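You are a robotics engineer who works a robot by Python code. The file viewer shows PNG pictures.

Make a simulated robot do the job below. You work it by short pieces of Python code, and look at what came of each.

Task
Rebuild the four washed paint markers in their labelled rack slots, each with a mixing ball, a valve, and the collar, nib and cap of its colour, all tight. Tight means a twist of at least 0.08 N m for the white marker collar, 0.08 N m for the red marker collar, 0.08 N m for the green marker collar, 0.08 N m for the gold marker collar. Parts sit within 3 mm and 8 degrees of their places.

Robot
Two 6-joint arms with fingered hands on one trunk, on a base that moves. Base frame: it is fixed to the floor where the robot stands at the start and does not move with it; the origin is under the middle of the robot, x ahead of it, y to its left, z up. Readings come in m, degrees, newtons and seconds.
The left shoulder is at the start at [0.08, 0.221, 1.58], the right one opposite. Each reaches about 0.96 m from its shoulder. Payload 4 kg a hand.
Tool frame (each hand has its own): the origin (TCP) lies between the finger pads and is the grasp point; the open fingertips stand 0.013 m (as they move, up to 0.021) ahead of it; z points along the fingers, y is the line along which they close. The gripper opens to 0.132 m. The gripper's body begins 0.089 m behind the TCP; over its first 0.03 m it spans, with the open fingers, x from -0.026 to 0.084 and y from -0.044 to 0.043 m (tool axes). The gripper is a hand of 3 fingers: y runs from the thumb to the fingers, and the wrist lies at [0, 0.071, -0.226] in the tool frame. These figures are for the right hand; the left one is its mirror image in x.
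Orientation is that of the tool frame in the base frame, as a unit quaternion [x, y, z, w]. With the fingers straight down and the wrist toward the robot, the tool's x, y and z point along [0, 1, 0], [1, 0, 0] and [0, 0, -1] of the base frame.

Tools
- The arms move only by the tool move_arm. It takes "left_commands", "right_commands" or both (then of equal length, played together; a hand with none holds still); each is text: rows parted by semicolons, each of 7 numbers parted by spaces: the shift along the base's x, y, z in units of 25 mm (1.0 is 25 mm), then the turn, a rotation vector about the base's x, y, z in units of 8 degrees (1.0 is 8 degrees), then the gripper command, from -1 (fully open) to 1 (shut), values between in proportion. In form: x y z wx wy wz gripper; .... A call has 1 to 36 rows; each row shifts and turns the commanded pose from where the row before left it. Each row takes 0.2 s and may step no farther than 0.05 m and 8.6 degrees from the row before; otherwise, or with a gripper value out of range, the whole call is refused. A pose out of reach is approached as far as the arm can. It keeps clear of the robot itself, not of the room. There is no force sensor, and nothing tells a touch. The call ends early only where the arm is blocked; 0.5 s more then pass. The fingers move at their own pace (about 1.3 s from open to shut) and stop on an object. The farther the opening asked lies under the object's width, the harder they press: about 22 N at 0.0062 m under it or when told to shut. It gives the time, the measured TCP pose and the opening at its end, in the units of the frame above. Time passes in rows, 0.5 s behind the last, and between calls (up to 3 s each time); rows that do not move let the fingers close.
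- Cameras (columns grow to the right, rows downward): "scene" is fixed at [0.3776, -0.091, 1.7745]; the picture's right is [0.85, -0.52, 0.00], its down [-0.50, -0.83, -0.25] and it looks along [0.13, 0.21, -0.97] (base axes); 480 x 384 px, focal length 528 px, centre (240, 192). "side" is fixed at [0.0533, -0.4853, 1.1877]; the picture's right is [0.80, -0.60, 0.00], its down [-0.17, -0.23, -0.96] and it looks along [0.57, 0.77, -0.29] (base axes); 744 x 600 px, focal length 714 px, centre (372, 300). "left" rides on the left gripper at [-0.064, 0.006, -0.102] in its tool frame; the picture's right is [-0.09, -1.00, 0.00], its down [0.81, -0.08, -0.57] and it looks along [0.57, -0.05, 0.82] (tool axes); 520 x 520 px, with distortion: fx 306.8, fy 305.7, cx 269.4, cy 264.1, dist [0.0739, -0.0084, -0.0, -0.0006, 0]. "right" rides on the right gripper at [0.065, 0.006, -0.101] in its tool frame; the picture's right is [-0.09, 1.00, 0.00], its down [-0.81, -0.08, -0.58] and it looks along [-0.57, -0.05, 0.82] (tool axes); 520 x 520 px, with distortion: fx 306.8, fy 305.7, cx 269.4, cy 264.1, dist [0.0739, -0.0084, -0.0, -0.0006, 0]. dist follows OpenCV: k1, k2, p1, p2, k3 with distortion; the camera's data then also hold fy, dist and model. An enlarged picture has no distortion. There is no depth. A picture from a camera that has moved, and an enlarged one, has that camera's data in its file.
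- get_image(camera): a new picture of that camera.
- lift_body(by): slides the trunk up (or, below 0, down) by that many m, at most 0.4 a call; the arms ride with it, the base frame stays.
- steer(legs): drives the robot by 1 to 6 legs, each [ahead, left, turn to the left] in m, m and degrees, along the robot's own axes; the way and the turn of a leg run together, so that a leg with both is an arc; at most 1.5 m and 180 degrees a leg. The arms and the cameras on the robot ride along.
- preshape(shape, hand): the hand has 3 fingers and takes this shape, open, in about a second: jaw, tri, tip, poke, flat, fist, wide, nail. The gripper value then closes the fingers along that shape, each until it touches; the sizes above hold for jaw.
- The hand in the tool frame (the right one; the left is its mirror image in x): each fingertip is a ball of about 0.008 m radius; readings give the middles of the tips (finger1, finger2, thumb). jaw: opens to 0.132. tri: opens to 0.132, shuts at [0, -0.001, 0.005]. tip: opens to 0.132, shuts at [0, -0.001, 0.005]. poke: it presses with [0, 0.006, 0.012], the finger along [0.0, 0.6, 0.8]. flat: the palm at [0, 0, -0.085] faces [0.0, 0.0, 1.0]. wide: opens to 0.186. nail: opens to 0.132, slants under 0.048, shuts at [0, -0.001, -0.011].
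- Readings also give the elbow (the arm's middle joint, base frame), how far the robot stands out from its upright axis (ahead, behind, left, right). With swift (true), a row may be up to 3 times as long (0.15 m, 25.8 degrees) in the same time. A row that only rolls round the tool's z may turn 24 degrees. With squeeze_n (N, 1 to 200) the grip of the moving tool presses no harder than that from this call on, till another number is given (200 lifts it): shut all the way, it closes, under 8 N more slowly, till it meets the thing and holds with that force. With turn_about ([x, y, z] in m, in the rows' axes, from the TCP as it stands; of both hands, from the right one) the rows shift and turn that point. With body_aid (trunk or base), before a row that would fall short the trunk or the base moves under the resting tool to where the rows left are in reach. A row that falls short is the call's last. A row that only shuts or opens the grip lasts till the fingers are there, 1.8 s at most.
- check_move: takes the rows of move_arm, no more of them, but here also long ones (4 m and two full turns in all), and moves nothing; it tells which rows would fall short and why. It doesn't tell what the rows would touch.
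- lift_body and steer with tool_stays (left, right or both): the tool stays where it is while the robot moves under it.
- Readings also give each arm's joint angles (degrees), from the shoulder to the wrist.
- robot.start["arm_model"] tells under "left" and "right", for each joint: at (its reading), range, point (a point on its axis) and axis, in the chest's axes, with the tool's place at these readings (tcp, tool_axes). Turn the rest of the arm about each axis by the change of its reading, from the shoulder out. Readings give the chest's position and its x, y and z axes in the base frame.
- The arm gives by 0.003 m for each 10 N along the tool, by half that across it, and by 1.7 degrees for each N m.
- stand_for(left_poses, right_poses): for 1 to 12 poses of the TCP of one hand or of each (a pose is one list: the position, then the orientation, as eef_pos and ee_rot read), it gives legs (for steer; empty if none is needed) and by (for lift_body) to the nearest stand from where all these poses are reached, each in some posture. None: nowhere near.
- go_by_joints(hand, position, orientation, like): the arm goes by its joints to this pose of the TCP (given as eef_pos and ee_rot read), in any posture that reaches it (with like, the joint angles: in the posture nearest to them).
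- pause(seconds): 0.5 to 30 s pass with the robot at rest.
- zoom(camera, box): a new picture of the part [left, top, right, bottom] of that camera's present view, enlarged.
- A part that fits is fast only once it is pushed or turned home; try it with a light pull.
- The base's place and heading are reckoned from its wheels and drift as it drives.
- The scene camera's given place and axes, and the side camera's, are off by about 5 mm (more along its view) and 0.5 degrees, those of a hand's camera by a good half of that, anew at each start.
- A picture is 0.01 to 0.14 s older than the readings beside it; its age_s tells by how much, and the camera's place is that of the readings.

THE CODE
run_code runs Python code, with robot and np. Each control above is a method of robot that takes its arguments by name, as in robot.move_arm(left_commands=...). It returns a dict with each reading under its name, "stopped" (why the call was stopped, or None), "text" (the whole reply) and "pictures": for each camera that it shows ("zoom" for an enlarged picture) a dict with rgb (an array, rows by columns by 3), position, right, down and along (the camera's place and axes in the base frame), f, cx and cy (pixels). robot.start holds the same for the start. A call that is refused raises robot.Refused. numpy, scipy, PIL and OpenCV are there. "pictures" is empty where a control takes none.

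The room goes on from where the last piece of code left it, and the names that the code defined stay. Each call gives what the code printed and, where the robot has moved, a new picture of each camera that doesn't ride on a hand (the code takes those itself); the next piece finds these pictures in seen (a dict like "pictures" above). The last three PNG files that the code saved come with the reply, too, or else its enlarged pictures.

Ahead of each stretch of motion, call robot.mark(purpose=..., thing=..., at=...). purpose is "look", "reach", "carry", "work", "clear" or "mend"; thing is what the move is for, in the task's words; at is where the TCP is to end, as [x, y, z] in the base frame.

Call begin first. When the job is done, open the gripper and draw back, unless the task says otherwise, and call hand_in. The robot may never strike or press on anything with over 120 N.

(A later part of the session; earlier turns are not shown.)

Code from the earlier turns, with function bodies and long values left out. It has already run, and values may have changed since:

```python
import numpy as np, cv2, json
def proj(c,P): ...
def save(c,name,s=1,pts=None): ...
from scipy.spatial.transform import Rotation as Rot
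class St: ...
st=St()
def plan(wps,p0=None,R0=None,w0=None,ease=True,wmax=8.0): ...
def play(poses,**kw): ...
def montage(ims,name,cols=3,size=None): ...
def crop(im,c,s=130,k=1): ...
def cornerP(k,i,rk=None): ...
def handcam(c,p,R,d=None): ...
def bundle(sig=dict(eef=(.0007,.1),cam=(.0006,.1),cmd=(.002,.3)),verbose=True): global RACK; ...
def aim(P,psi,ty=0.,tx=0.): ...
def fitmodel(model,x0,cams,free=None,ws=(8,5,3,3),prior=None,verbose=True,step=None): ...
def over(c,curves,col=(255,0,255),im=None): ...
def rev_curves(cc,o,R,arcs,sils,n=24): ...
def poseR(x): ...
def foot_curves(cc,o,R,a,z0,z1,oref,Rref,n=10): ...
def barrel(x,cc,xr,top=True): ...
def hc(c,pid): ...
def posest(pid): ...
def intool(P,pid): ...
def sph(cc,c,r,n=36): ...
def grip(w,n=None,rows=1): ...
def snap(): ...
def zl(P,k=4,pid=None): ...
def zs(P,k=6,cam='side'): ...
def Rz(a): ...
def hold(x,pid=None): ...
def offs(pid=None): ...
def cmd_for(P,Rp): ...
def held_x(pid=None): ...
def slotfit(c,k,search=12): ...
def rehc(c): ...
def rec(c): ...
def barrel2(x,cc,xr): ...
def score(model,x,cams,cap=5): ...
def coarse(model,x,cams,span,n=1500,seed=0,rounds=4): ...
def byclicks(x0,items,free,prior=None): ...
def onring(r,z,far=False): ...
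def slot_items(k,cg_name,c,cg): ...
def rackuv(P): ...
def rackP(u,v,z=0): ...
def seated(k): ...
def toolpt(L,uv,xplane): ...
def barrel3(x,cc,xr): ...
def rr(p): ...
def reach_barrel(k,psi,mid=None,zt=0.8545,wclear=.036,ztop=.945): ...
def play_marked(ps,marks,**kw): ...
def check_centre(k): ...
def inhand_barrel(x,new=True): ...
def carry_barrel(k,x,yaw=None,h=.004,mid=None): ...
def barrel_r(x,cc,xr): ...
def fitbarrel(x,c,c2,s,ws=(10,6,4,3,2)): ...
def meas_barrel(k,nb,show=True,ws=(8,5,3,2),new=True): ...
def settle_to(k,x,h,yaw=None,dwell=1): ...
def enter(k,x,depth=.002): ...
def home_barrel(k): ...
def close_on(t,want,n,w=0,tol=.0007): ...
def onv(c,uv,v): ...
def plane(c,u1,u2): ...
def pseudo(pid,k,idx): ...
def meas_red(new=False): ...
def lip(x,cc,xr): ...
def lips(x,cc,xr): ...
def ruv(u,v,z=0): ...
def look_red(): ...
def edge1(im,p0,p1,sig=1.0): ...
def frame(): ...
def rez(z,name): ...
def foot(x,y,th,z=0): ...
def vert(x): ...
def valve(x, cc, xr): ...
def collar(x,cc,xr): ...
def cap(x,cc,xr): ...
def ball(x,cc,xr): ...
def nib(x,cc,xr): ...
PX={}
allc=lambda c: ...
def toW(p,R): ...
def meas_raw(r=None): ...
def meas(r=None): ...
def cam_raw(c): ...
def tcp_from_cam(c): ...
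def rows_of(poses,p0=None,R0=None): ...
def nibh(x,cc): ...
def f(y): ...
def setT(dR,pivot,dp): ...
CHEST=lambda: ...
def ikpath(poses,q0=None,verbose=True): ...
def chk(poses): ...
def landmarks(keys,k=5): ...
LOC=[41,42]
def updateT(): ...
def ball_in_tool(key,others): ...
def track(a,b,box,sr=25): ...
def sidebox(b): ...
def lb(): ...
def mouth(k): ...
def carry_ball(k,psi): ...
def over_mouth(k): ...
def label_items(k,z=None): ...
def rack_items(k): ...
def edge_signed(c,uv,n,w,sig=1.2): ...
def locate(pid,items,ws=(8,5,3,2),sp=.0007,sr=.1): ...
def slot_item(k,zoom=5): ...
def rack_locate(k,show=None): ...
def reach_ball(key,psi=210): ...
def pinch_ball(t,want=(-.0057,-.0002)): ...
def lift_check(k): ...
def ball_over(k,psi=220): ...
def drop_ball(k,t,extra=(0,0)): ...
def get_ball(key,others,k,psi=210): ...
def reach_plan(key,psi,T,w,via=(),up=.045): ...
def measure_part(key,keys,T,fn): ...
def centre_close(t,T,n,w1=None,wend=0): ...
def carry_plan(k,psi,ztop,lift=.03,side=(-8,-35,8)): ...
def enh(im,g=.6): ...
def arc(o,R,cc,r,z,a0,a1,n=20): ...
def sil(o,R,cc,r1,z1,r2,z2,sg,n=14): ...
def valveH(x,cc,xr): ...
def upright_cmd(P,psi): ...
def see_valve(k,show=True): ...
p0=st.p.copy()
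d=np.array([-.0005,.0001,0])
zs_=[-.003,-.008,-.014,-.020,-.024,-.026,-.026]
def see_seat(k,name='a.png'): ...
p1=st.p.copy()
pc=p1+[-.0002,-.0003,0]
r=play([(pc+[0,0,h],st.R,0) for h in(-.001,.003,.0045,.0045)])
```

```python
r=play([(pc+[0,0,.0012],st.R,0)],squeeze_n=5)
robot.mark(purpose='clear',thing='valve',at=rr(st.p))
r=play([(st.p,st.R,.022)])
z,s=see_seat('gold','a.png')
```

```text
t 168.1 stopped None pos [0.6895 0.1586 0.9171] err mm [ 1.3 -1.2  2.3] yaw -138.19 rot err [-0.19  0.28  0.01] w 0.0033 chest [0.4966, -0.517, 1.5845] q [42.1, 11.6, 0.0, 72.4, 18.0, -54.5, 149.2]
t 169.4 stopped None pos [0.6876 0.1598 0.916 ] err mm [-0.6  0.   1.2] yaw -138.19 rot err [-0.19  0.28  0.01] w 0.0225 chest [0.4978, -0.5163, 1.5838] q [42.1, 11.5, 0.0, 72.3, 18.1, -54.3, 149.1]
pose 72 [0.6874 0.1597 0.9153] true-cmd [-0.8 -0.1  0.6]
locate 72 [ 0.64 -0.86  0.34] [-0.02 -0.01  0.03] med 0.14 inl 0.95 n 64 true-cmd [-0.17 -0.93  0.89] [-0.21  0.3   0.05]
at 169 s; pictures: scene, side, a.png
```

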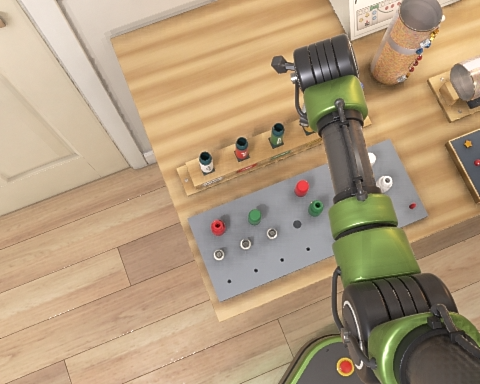

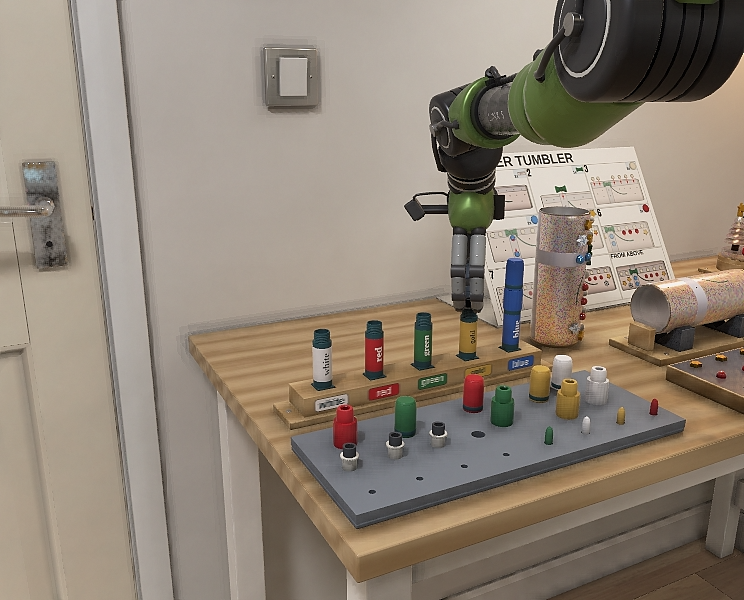

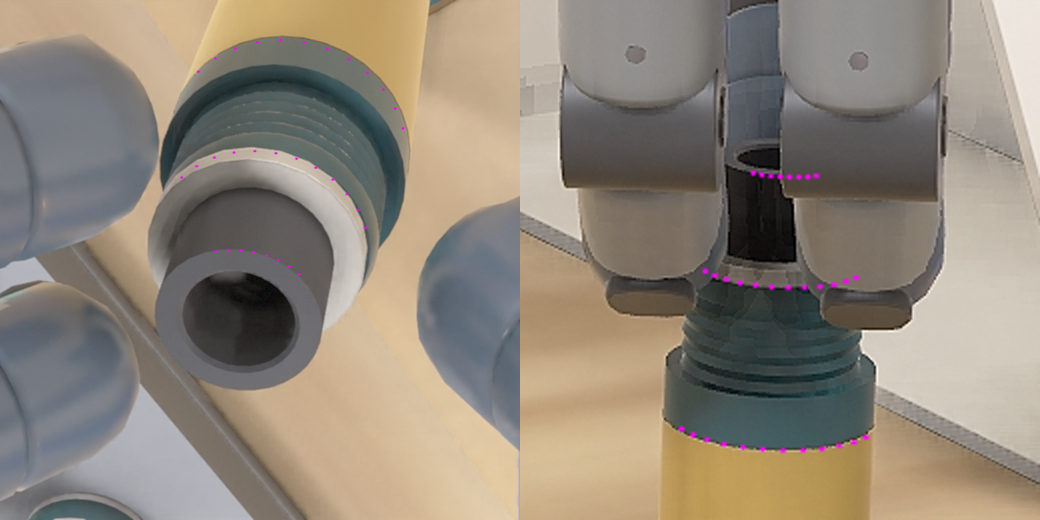

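```python
VT=np.array([0,.0035,.0008]);VAX=np.array([.02,.11,-.9937])
def set_hold(t,ax):
    ax=np.array(ax)/np.linalg.norm(ax);x=np.cross([0,1,0],ax);x/=np.linalg.norm(x);st.ht=np.array(t,float);st.hR=np.c_[x,np.cross(ax,x),ax]
def reach_valve(key,psi,look=None):
    set_hold(VT,VAX);tgt,Rt=upright_cmd(PX[key][:3],psi)
    a=[dict(p=st.p+[0,0,.022],v=.012,r=.012)]
    if look:
        P=mouth(look)-st.R@np.array([-.064,.006,-.102]);P[2]=.936;a.append(dict(p=P,v=.03));ps=plan(a)
        robot.mark(purpose='clear',thing='valve',at=rr(P));play(ps);snap();z=zl(mouth(look)+[0,0,-.03],6);save(enh(z['rgb']),'b.png');a=[]
    ps=plan(a+[dict(p=tgt+[0,0,.05],R=Rt,v=.04,r=.035),dict(p=tgt+[0,0,.01],v=.02),dict(p=tgt,v=.008)]);ps+=[ps[-1]]
    robot.mark(purpose='reach',thing='valve',at=rr(tgt));return play(ps)
def measure_part(key,keys,T,fn):
    snap();it=landmarks(keys);locate(st.pid,it,ws=(8,5,3,2));LOC.append(st.pid)
    t=intool(PX[key][:3],st.pid);print(key,'in tool mm',np.round(t*1e3,2),'want',T*1e3,'tips',st.last['left_fingertips'])
    s=zs(PX[key][:3]+[0,0,-.005],6);c=proj(s,PX[key][:3]+[0,0,-.01])[0]
    montage([over(rehc(it[0][0]),it[0][1]),crop(over(s,fn(PX[key],s,PX[key])),c,130,2)],'a.png',2)
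    return t
st.off=np.array([.0002,-.0014,.0011])
r=reach_valve('v3',222,'green')
t=measure_part('v3',['v3','v2'],VT,valve)
```

```text
t 171.0 stopped None pos [0.6595 0.1139 0.9377] err mm [ 1.  -0.   1.7] yaw -138.03 rot err [-0.07  0.24  0.16] w 0.0229 chest [0.4977, -0.5164, 1.5839] q [43.3, 2.3, 0.0, 87.3, 17.7, -60.2, 149.8]
pose 73 [0.6593 0.1139 0.9378] true-cmd [ 0.8 -0.1  1.8]
t 173.1 stopped None pos [0.5182 0.0247 0.8402] err mm [-0.1 -1.   0.5] yaw -138.03 rot err [-0.33  0.3   0.16] w 0.0229 chest [0.4965, -0.5161, 1.5838] q [63.5, -11.8, 0.0, 84.9, 31.0, -53.3, 119.9]
pose 74 [0.5178 0.0254 0.8412] true-cmd [-0.5 -0.3  1.5]
locate 74 [ 0.59 -0.23 -0.57] [-0.01 -0.04 -0.06] med 0.41 inl 0.61 n 119 true-cmd [ 0.13 -0.54  0.91] [-0.41  0.22  0.12]
v3 in tool mm [0.69 4.04 0.69] want [0.  3.5 0.8] tips [[-0.0121, 0.0185, 0.0047], [0.0123, 0.0192, 0.0054], [0.0, -0.0198, 0.0045]]
at 173 s; pictures: scene, side, b.png, a.png
```

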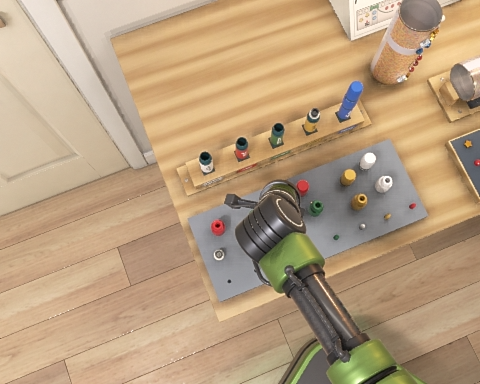

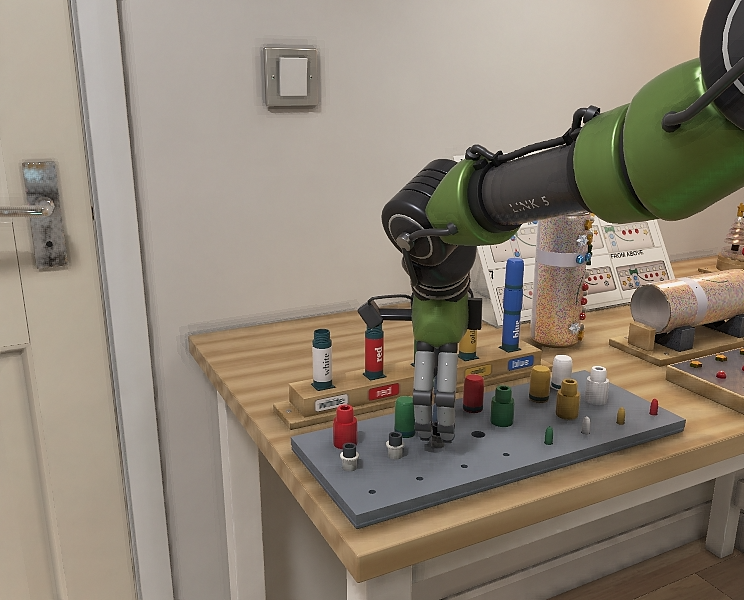

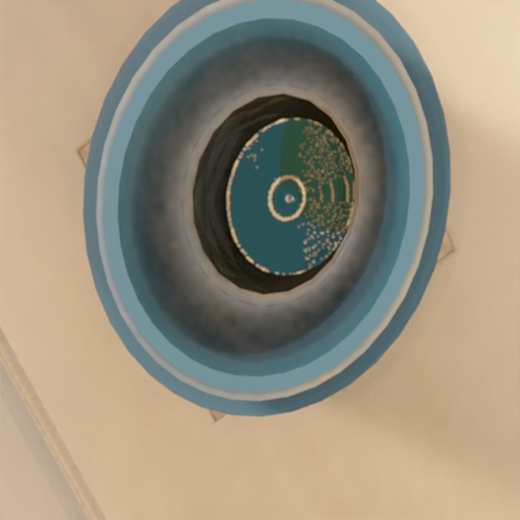

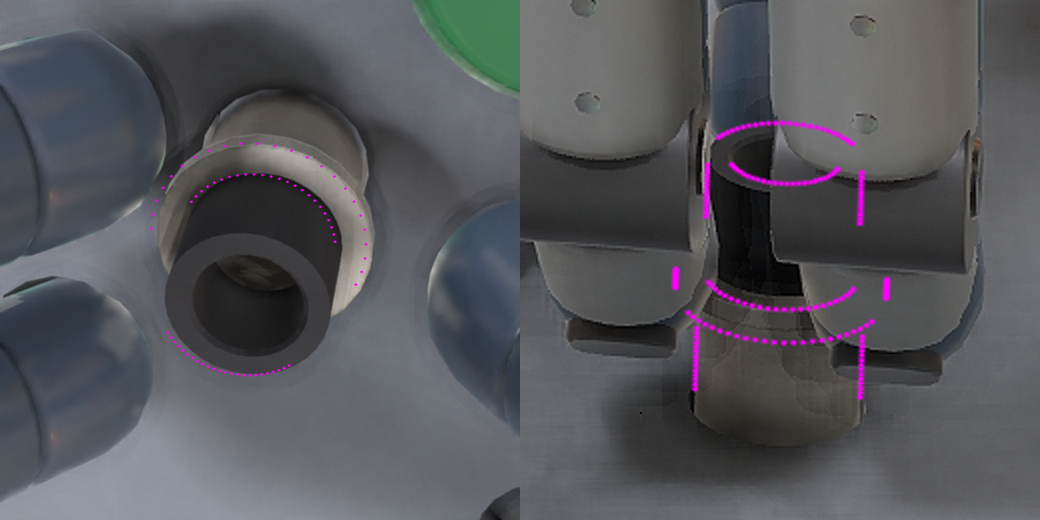

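```python
def carry_valve(k,psi):
    set_hold([.0003,.0038,.001],[.03,.112,-.993]);m=mouth(k);tgt,Rt=upright_cmd(m+[0,0,.0337+.003],psi)
    ps=plan([dict(p=st.p+[0,0,.014],v=.007),dict(p=st.p+[0,0,.075],v=.022,r=.035),dict(p=tgt+ruv(-10,-35,14),R=Rt,v=.04,r=.025),dict(p=tgt+[0,0,.006],v=.02,r=.005),dict(p=tgt,v=.008)]);ps+=[ps[-1]]
    robot.mark(purpose='carry',thing='valve',at=rr(tgt));r=play(ps);print(r['left_fingertips'])
t[1]=.0036
r=centre_close(t,VT,4,w1=.017)
st.off=np.array([.0003,-.001,.0016])
carry_valve('green',222);x,tip=see_valve('green')
```

```text
shift [ 0.39 -0.57  0.13]
t 174.9 stopped None pos [0.5188 0.0246 0.8411] err mm [ 0.1 -0.6  1.2] yaw -138.03 rot err [-0.27  0.15  0.17] w 0.0029 chest [0.4965, -0.516, 1.5837] q [63.4, -12.0, 0.0, 85.2, 30.9, -53.2, 120.0]
[[-0.0111, 0.0109, 0.0058], [0.012, 0.009, 0.0044], [-0.0003, -0.0106, 0.0039]]
t 177.7 stopped None pos [0.6209 0.1697 0.9404] err mm [ 1.1 -1.2  0.6] yaw -138.19 rot err [-0.17  0.12  0.01] w 0.0026 chest [0.4978, -0.5152, 1.5821] q [50.9, 8.7, 0.0, 80.0, 21.7, -61.9, 141.4]
[[-0.0111, 0.0109, 0.0058], [0.0117, 0.009, 0.0053], [0.0, -0.01, 0.0038]]
pose 75 [0.6198 0.1703 0.94  ] true-cmd [ 0.1 -0.6  0.2]
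locate 75 [ 0.26 -0.65  0.2 ] [-0.02 -0.    0.03] med 0.12 inl 1.00 n 66 true-cmd [ 0.32 -1.2   0.44] [-0.22  0.21  0.07]
    left n 98 / 100 med 0.45 inl 0.71
    side n 75 / 78 med 0.48 inl 0.67
valve [ 0.617   0.1672  0.9388  0.2041 -0.018 ] tip-mouth mm [-0.4   0.28  0.99] ht [-0.28  3.79  1.83] [ 0.031  0.114 -0.993]
at 178 s; pictures: scene, side, a.png
```

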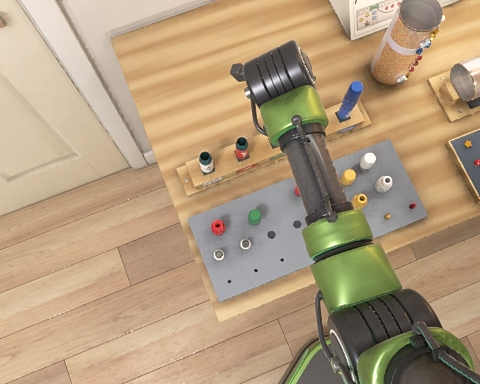

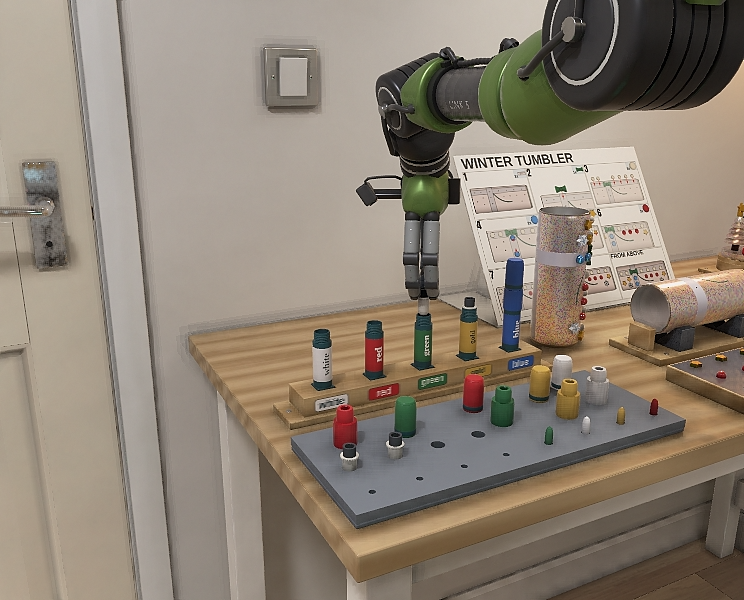

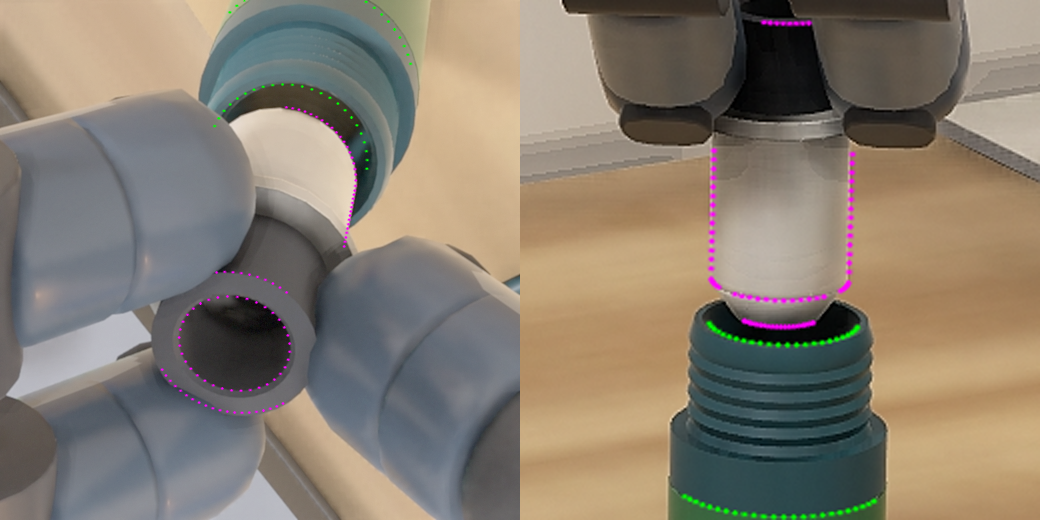

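```python
def seat_valve(k,tip,extra=(0,0)):
    m=mouth(k);d=np.r_[(m-tip)[:2]+extra,0];D=tip[2]-m[2]+.022+.0012;p0=st.p.copy()
    robot.mark(purpose='work',thing='valve',at=rr(p0+d-[0,0,D]))
    r=play([(p0+d-[0,0,h*D],st.R,0) for h in(.1,.3,.55,.78,.94,1)])
    robot.mark(purpose='clear',thing='valve',at=rr(st.p))
    r=play([(st.p,st.R,.022)]);see_seat(k,'c.png')
seat_valve('green',tip,(.0002,.0002))
```

```text
t 179.2 stopped None pos [0.62   0.1698 0.9174] err mm [-0.4 -1.   1.8] yaw -138.19 rot err [-0.17  0.12  0.01] w 0.0027 chest [0.4978, -0.5155, 1.5822] q [50.9, 9.4, 0.0, 75.3, 22.6, -58.1, 139.5]
t 180.3 stopped None pos [0.6199 0.1696 0.917 ] err mm [-0.5 -1.2  1.4] yaw -138.19 rot err [-0.17  0.12  0.01] w 0.0205 chest [0.4978, -0.5155, 1.5821] q [50.9, 9.3, 0.0, 75.2, 22.6, -58.0, 139.5]
pose 76 [0.6197 0.1693 0.9166] true-cmd [-0.7 -1.5  1.1]
locate 76 [0.32 0.2  0.04] [ 0.01 -0.    0.03] med 0.23 inl 0.95 n 62 true-cmd [-0.38 -1.35  1.09] [-0.14  0.19  0.06]
at 180 s; pictures: scene, side, c.png
```

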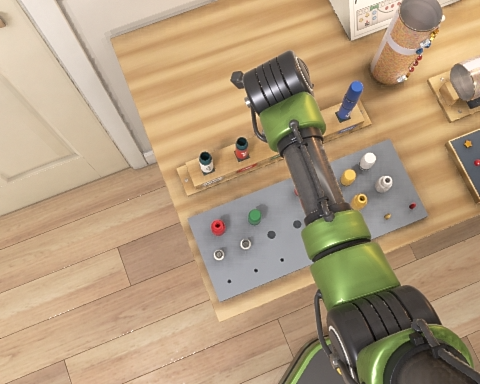

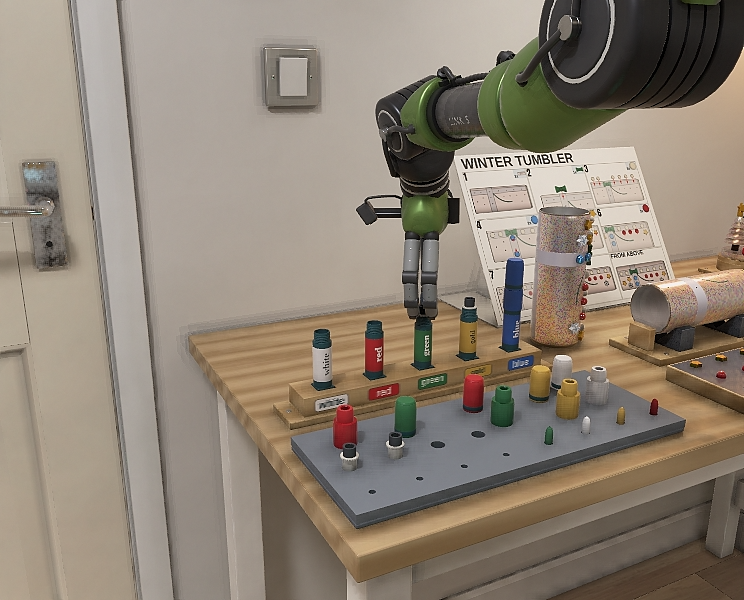

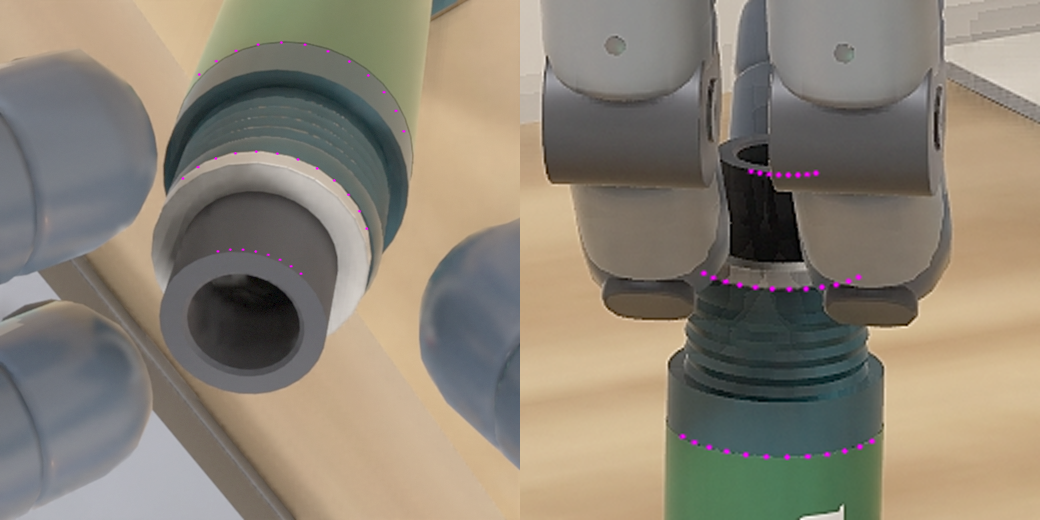

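```python
set_hold(VT,VAX);st.off=np.array([.0001,-.0008,.001]);tgt,Rt=upright_cmd(PX['v2'][:3],188)
P=mouth('red')-st.R@np.array([-.064,.006,-.102]);P[2]=.936
ps=plan([dict(p=st.p+[0,0,.022],v=.012,r=.012),dict(p=P,v=.03),dict(p=tgt+[0,0,.05],R=Rt,v=.04,r=.035),dict(p=tgt+[0,0,.01],v=.02),dict(p=tgt,v=.008)])
Q=ikpath(ps);txt=robot.check_move(left_commands='; '.join(rows_of(ps)))['text'];print(txt[:200])
if txt.startswith('every row'):
    r=reach_valve('v2',188,'red')
    t=measure_part('v2',['v2','colred'],VT,valve)
```

```text
ik err 0.0000 min [ 51.  -8.   0.  76.  22. -83.  80.] max [ 74.  10.   0.  92.  35. -59. 141.] dq [ 5.  4.  0.  5.  5.  5. 13.]
every row is in reach
left fingertips at the last pose, as now bent (base frame): [[0.453, 0.036, 0.835], [0.457, 0.012, 0.836], [0.494, 0.029, 0.833]]
t 181.9 stopped None pos [0.5889 0.126  0.9371] err mm [-0.6  0.3  1.1] yaw -138.19 rot err [0.09 0.13 0.01] w 0.0205 chest [0.4977, -0.5157, 1.5822] q [53.6, 0.7, 0.0, 88.9, 22.8, -63.7, 138.8]
pose 77 [0.5889 0.1259 0.9371] true-cmd [-0.6  0.3  1.1]
t 184.3 stopped None pos [0.4684 0.0316 0.8408] err mm [ 0.  -0.6  1.3] yaw -171.73 rot err [-0.16  0.15  0.46] w 0.0205 chest [0.4965, -0.5168, 1.5836] q [74.6, -6.8, 0.0, 80.2, 34.8, -77.5, 80.4]
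pose 78 [0.4682 0.0316 0.8401] true-cmd [-0.2 -0.7  0.6]
locate 78 [ 0.44 -0.16 -0.14] [-0. -0.  0.] med 0.14 inl 0.85 n 86 true-cmd [ 0.2  -0.83  0.5 ] [-0.14  0.23  0.4 ]
v2 in tool mm [-0.05  3.65  0.31] want [0.  3.5 0.8] tips [[-0.0122, 0.0188, 0.0056], [0.0114, 0.0191, 0.0064], [-0.0001, -0.0206, 0.0038]]
at 184 s; pictures: scene, side, b.png, a.png
```

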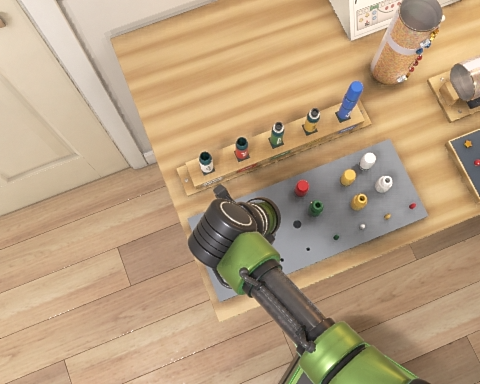

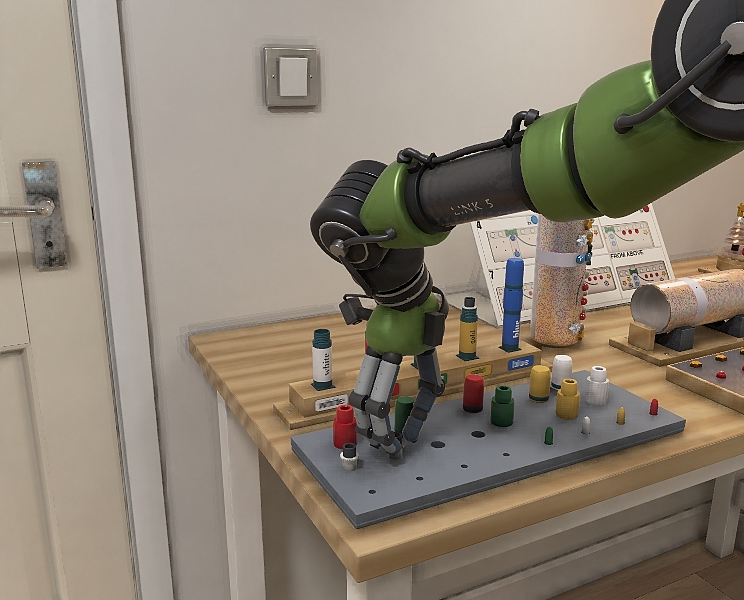

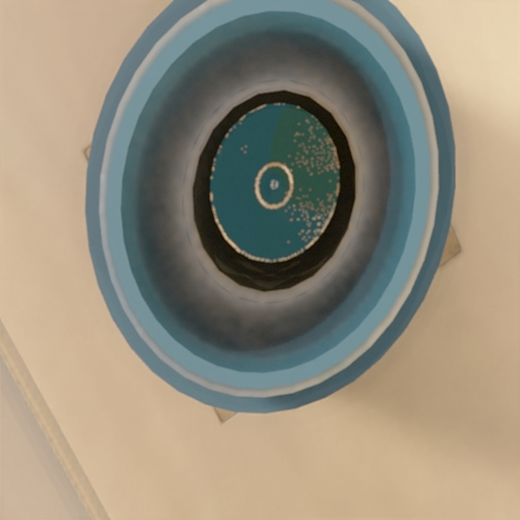

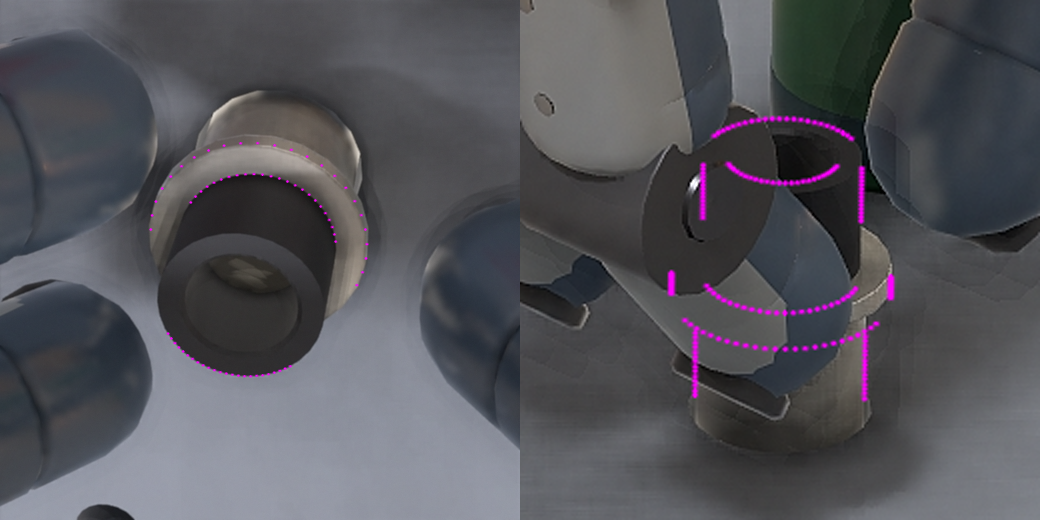

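```python
r=grip(0,4);print(r['left_fingertips'])
st.off=np.array([.0002,-.001,.0004])
carry_valve('red',220);x,tip=see_valve('red')
```

```text
t 186.0 stopped None pos [0.4685 0.0317 0.8413] err mm [ 0.1 -0.5  1.8] yaw -171.73 rot err [-0.07  0.07  0.46] w 0.0034 chest [0.4966, -0.5169, 1.5837] q [74.6, -6.8, 0.0, 80.3, 34.8, -77.5, 80.4]
[[-0.0115, 0.0091, 0.0054], [0.0116, 0.0095, 0.0054], [0.0003, -0.0117, 0.0041]]
t 189.1 stopped None pos [0.5514 0.1799 0.943 ] err mm [ 0.4 -2.5  2. ] yaw -140.19 rot err [-0.09  0.33 -0.  ] w 0.0033 chest [0.4961, -0.5167, 1.5841] q [60.3, 8.7, 0.0, 80.3, 26.3, -66.8, 130.0]
[[-0.0115, 0.0091, 0.0054], [0.0116, 0.0095, 0.0054], [-0.0002, -0.0112, 0.0042]]
pose 79 [0.5507 0.1802 0.942 ] true-cmd [-0.3 -2.2  1.1]
locate 79 [-0.08  0.23  0.18] [0.01 0.01 0.02] med 0.22 inl 0.93 n 82 true-cmd [-0.4  -1.97  1.25] [-0.16  0.37  0.04]
    left n 89 / 100 med 0.61 inl 0.65
    side n 77 / 78 med 0.44 inl 0.68
valve [ 0.5489  0.1784  0.9406 -1.7355  3.4617] tip-mouth mm [-1.61 -1.21  2.94] ht [0.34 2.41 1.85] [ 0.042  0.047 -0.998]
at 189 s; pictures: scene, side, a.png
```

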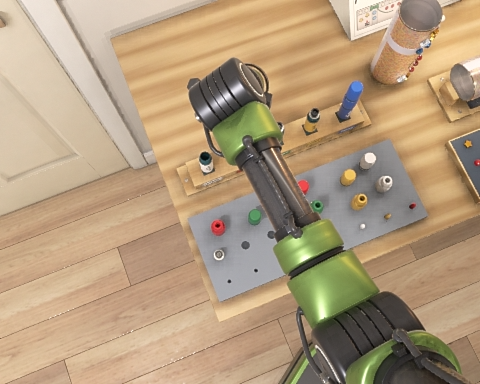

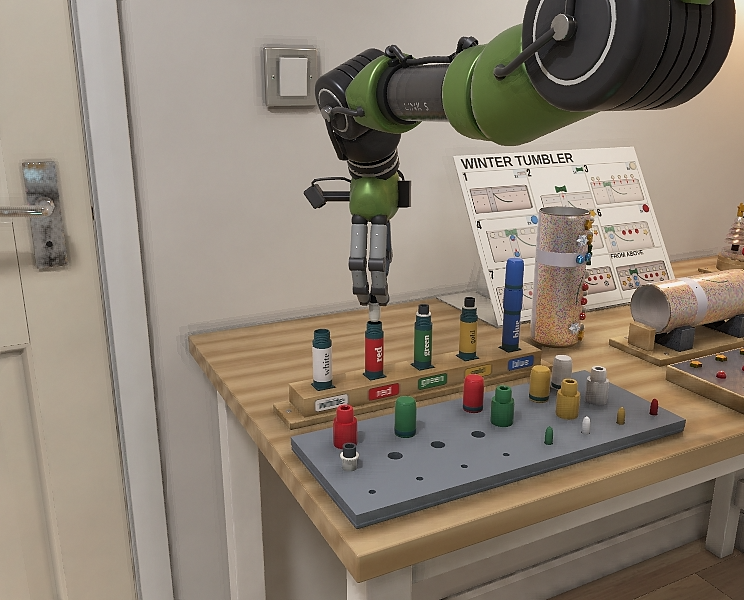

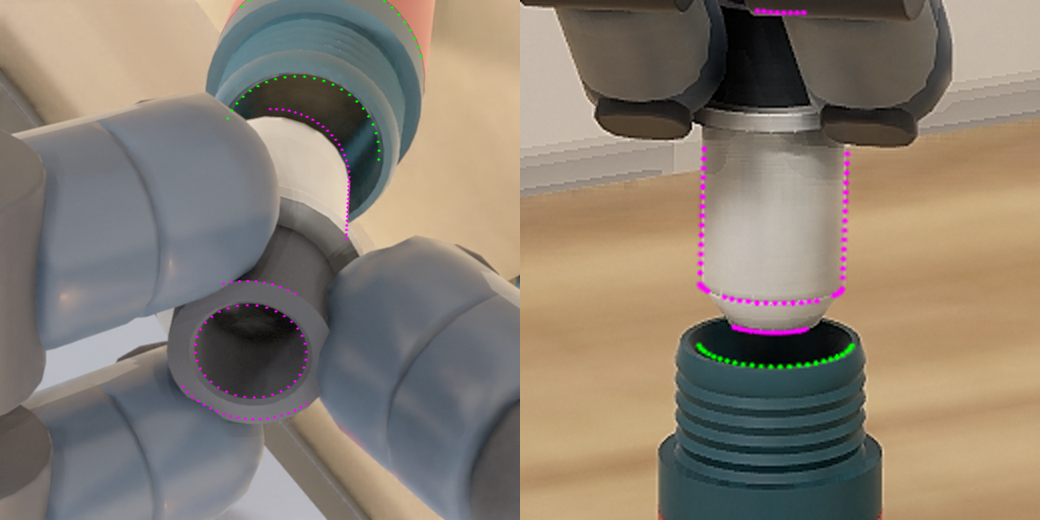

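```python
def seat_valve(k,psi,extra=(0,0)):
    offs();m=mouth(k)+np.r_[extra,0];p1,R1=upright_cmd(m+[0,0,.0337+.0008],psi);D=.0008+.022+.0012
    big=np.linalg.norm((p1-st.p)[:2])>.001 or np.degrees(Rot.from_matrix(R1@st.R.T).magnitude())>1.5
    robot.mark(purpose='work',thing='valve',at=rr(p1-[0,0,D]))
    r=play([(p1-[0,0,h*D],R1,0) for h in ((0,.06) if big else ())+(.13,.33,.56,.78,.94,1)])
    robot.mark(purpose='clear',thing='valve',at=rr(st.p))
    r=play([(st.p,st.R,.022)]);see_seat(k,'c.png')
seat_valve('red',220,(-.0003,.0004))
```

```text
t 191.1 stopped None pos [0.5504 0.1832 0.9179] err mm [0.3 0.3 2.8] yaw -139.73 rot err [-0.03  0.06  0.32] w 0.0035 chest [0.4957, -0.5175, 1.5845] q [62.1, 8.7, 0.0, 75.5, 31.9, -61.7, 124.8]
t 192.9 stopped None pos [0.5495 0.1831 0.9153] err mm [-0.6  0.2  0.2] yaw -139.73 rot err [-0.03  0.06  0.32] w 0.023 chest [0.4977, -0.5152, 1.5834] q [62.2, 8.6, 0.0, 75.3, 32.1, -61.5, 124.5]
pose 80 [0.5491 0.1837 0.9153] true-cmd [-1.1  0.7  0.3]
locate 80 [ 0.73 -1.2   0.42] [-0.03 -0.02  0.02] med 0.13 inl 1.00 n 61 true-cmd [-0.39 -0.48  0.7 ] [-0.18  0.14  0.28]
at 193 s; pictures: scene, side, c.png
```

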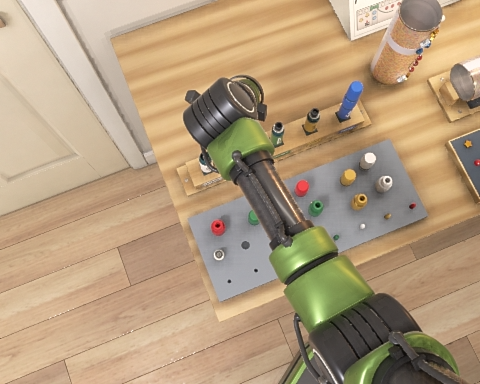

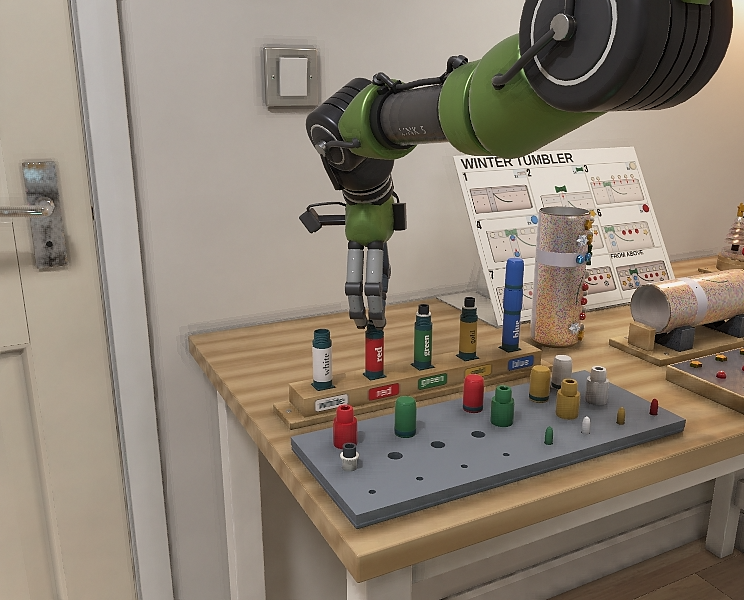

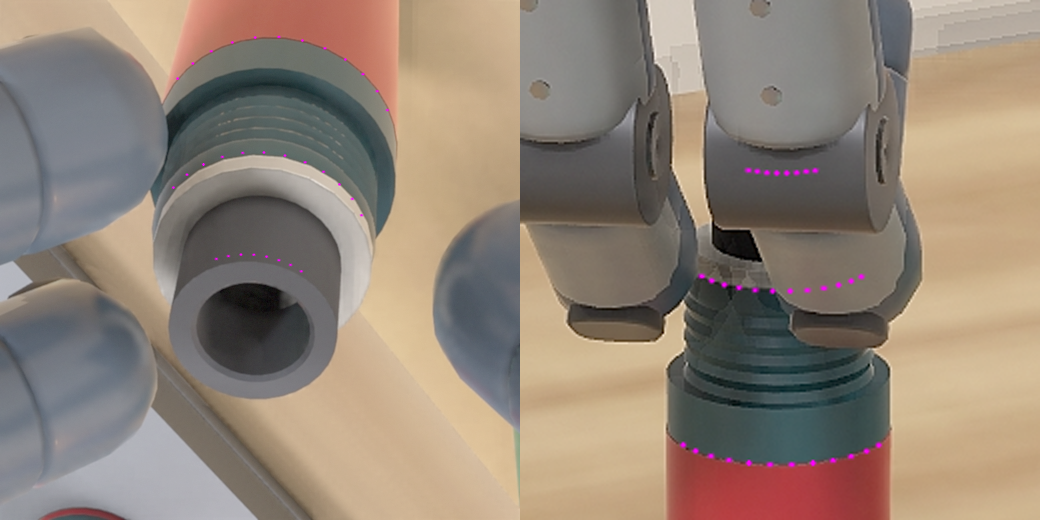

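```python
VAX=np.array([.02,.085,-.996]);set_hold(VT,VAX);st.off=np.array([.0001,-.0008,.0005]);tgt,Rt=upright_cmd(PX['v1'][:3],202)
ps=plan([dict(p=st.p+[0,0,.022],v=.012,r=.012),dict(p=tgt+[0,0,.05],R=Rt,v=.04,r=.035),dict(p=tgt+[0,0,.01],v=.02),dict(p=tgt,v=.008)])
for p,R,w in ps: print(np.round(p,4))
Q=ikpath(ps);txt=robot.check_move(left_commands='; '.join(rows_of(ps)))['text'];print(txt[:200])
```

```text
[0.5502 0.1829 0.9212]
[0.5489 0.1816 0.9322]
[0.5267 0.1581 0.9288]
[0.5017 0.1315 0.92  ]
[0.4766 0.1049 0.9112]
[0.4515 0.0783 0.9024]
[0.4273 0.0526 0.8902]
[0.4183 0.043  0.8711]
[0.4168 0.0415 0.8525]
[0.4168 0.0415 0.8436]
[0.4168 0.0415 0.8403]
ik err 0.0000 min [ 62.  -7.   0.  77.  31. -81.  83.] max [ 84.   9.   0.  89.  37. -63. 126.] dq [5. 3. 0. 4. 2. 3. 8.]
every row is in reach
left fingertips at the last pose, as now bent (base frame): [[0.4, 0.04, 0.837], [0.409, 0.018, 0.837], [0.441, 0.043, 0.835]]
at 193 s; pictures: scene, side
```

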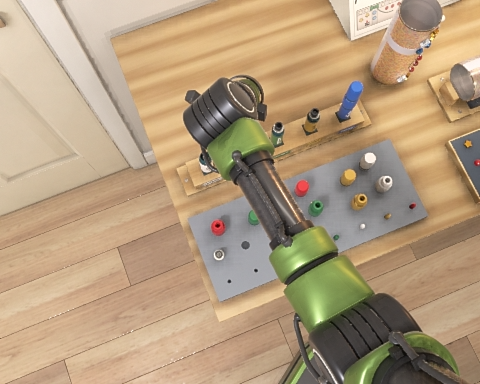

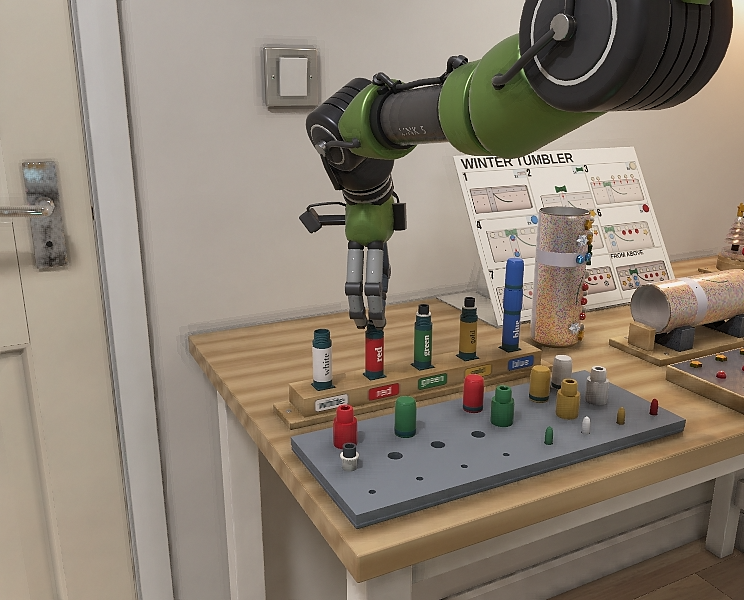

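```python
def leave_to(tgt,Rt,w,rise=.03,up=.05,via=[],w_first=None):
    d=(tgt-st.p)[:2];d=d/np.linalg.norm(d);a=st.p+[0,0,rise]
    ps=plan([dict(p=a,v=.014,r=.014,w=st.w if w_first is None else w_first),dict(p=a+np.r_[d*.04,0],v=.03,r=.02)]+via+[dict(p=tgt+[0,0,up],R=Rt,w=w,v=.04,r=.035),dict(p=tgt+[0,0,.01],v=.02),dict(p=tgt,v=.008)])
    return ps+[ps[-1]]
ps=leave_to(tgt,Rt,.022)
r=play_marked(ps,[(0,'clear','valve',ps[2][0]),(3,'reach','valve',tgt)]) if False else None
robot.mark(purpose='reach',thing='valve',at=rr(tgt));r=play(ps)
t=measure_part('v1',['v1','colred'],VT,valve)
```

```text
t 195.9 stopped None pos [0.4172 0.0409 0.8406] err mm [ 0.4 -0.6  0.3] yaw -157.82 rot err [ 0.12 -0.02  0.22] w 0.023 chest [0.4964, -0.5164, 1.5838] q [84.5, -5.1, 0.0, 78.4, 37.0, -75.5, 83.4]
pose 81 [0.4173 0.0409 0.841 ] true-cmd [ 0.5 -0.6  0.7]
locate 81 [0.43 0.68 0.35] [ 0.01 -0.01 -0.01] med 0.17 inl 0.81 n 84 true-cmd [0.91 0.12 1.09] [0.05 0.   0.21]
v1 in tool mm [0.52 4.55 1.46] want [0.  3.5 0.8] tips [[-0.0122, 0.0192, 0.005], [0.0115, 0.0194, 0.0054], [-0.0001, -0.0193, 0.0038]]
at 196 s; pictures: scene, side, a.png
```

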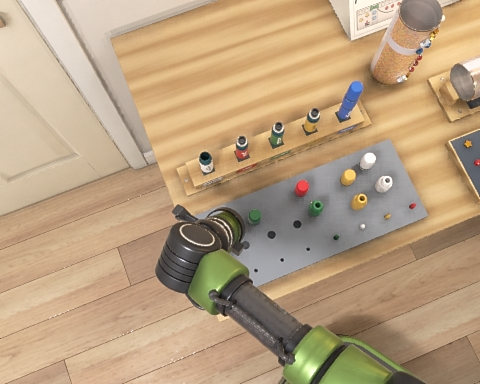

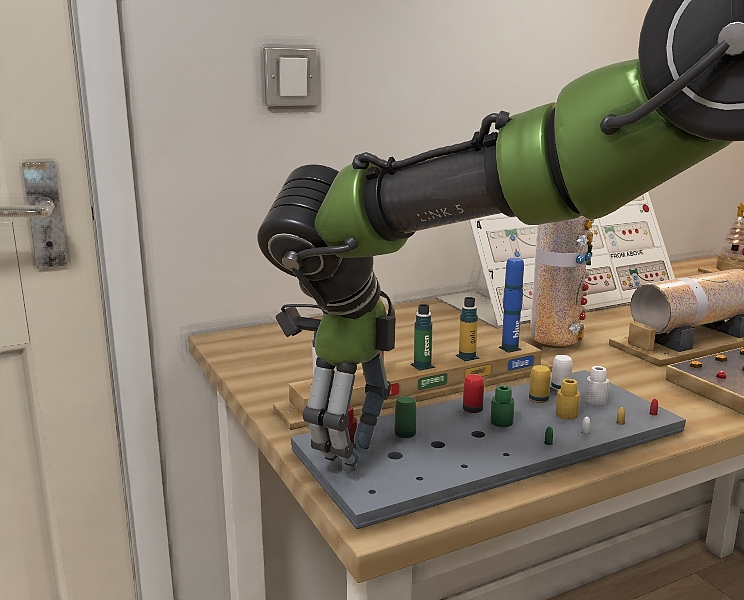

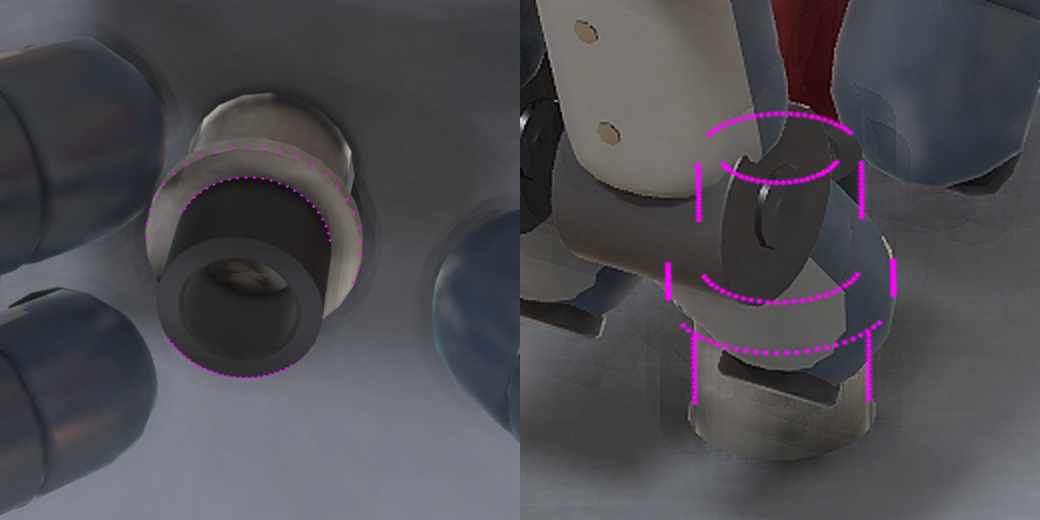

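```python
def carry_valve(k,psi):
    set_hold([.0002,.0032,.0015],[.033,.085,-.996]);m=mouth(k);tgt,Rt=upright_cmd(m+[0,0,.0337+.003],psi)
    ps=plan([dict(p=st.p+[0,0,.014],v=.007),dict(p=st.p+[0,0,.08],v=.022,r=.035),dict(p=tgt+ruv(-10,-35,14),R=Rt,v=.04,r=.025),dict(p=tgt+[0,0,.006],v=.02,r=.005),dict(p=tgt,v=.008)]);ps+=[ps[-1]]
    robot.mark(purpose='carry',thing='valve',at=rr(tgt));r=play(ps);print(r['left_fingertips'])
r=centre_close(t,VT,4,w1=.017)
st.off=np.array([.0002,-.001,.0012])
carry_valve('white',222);x,tip=see_valve('white')
```

```text
shift [-0.82 -0.91 -0.56]
t 197.4 stopped None pos [0.4174 0.0409 0.8415] err mm [1.4 0.3 1.8] yaw -157.82 rot err [ 0.12 -0.02  0.22] w 0.0051 chest [0.4963, -0.5164, 1.5838] q [84.7, -5.2, 0.0, 78.4, 37.0, -75.5, 83.1]
[[-0.0115, 0.0102, 0.0047], [0.0116, 0.0107, 0.0052], [-0.0001, -0.0113, 0.0044]]
t 200.3 stopped None pos [0.4822 0.1922 0.9424] err mm [ 0.6 -1.4  1.6] yaw -138.03 rot err [-0.36  0.05  0.02] w 0.0035 chest [0.4954, -0.517, 1.5836] q [70.0, 9.9, 0.0, 78.5, 30.8, -69.4, 122.2]
[[-0.0115, 0.01, 0.0046], [0.0116, 0.0107, 0.0052], [-0.0001, -0.0113, 0.0044]]
pose 82 [0.4819 0.1924 0.9421] true-cmd [ 0.3 -1.2  1.3]
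locate 82 [ 0.21 -0.54  0.14] [-0.02 -0.01  0.  ] med 0.12 inl 1.00 n 68 true-cmd [ 0.52 -1.78  1.42] [-0.4   0.05  0.12]
    left n 96 / 100 med 0.82 inl 0.47
    side n 74 / 78 med 0.52 inl 0.69
valve [ 0.4793  0.1898  0.9406 -3.7058 -1.6886] tip-mouth mm [ 0.81 -2.63  2.95] ht [-0.4   3.33  1.84] [-0.028  0.062 -0.998]
at 200 s; pictures: scene, side, a.png
```

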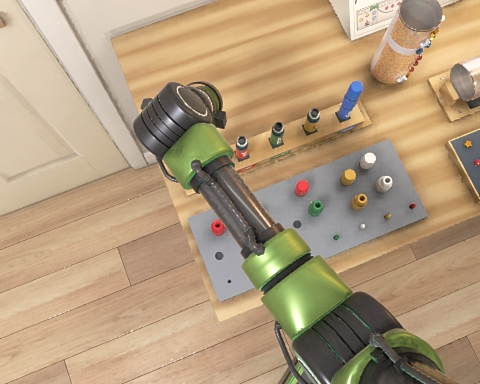

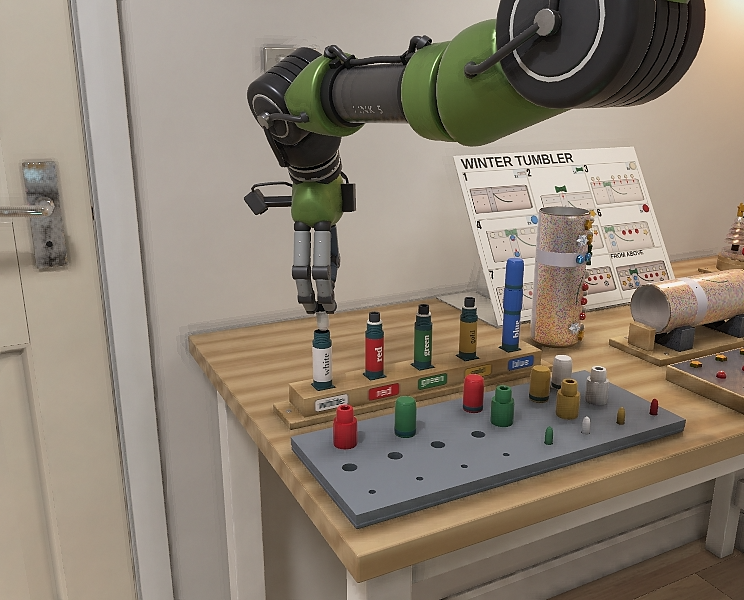

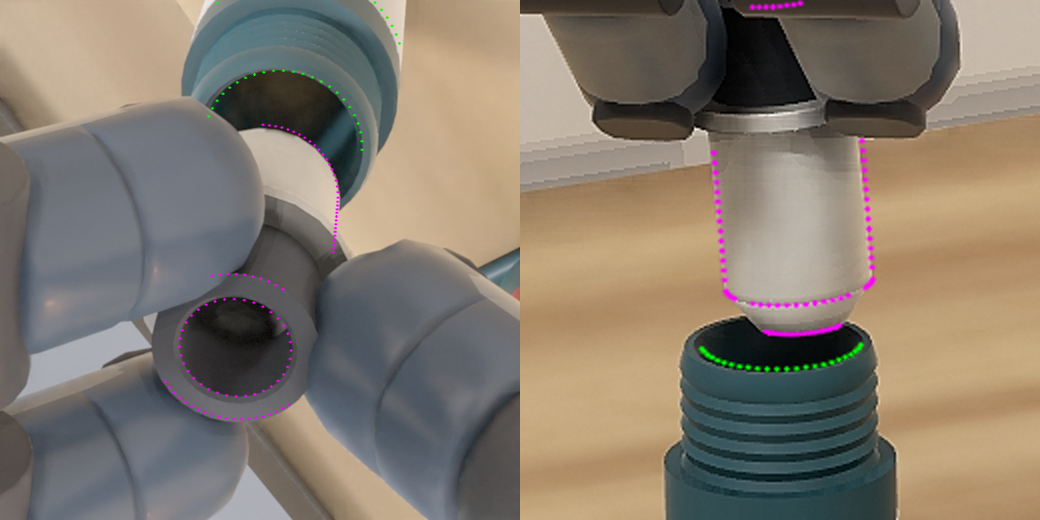

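```python
seat_valve('white',222,(0,.0002))
```

```text
t 202.4 stopped None pos [0.4828 0.1939 0.9191] err mm [ 1.  -0.2  4.3] yaw -138.24 rot err [-0.26  0.18 -0.12] w 0.0039 chest [0.4971, -0.517, 1.583] q [69.1, 8.6, 0.0, 75.9, 30.8, -62.4, 118.4]
t 203.9 stopped None pos [0.4833 0.1942 0.9155] err mm [1.5 0.1 0.7] yaw -138.24 rot err [-0.3   0.07 -0.12] w 0.0207 chest [0.4963, -0.5157, 1.584] q [69.1, 8.5, 0.0, 75.7, 30.9, -62.2, 118.2]
pose 83 [0.4817 0.1939 0.9152] true-cmd [-0.1 -0.3  0.4]
locate 83 [ 0.88 -0.63  0.29] [-0.02 -0.02  0.  ] med 0.11 inl 1.00 n 67 true-cmd [ 0.76 -0.91  0.7 ] [-0.37  0.07 -0.1 ]
at 204 s; pictures: scene, side, c.png
```

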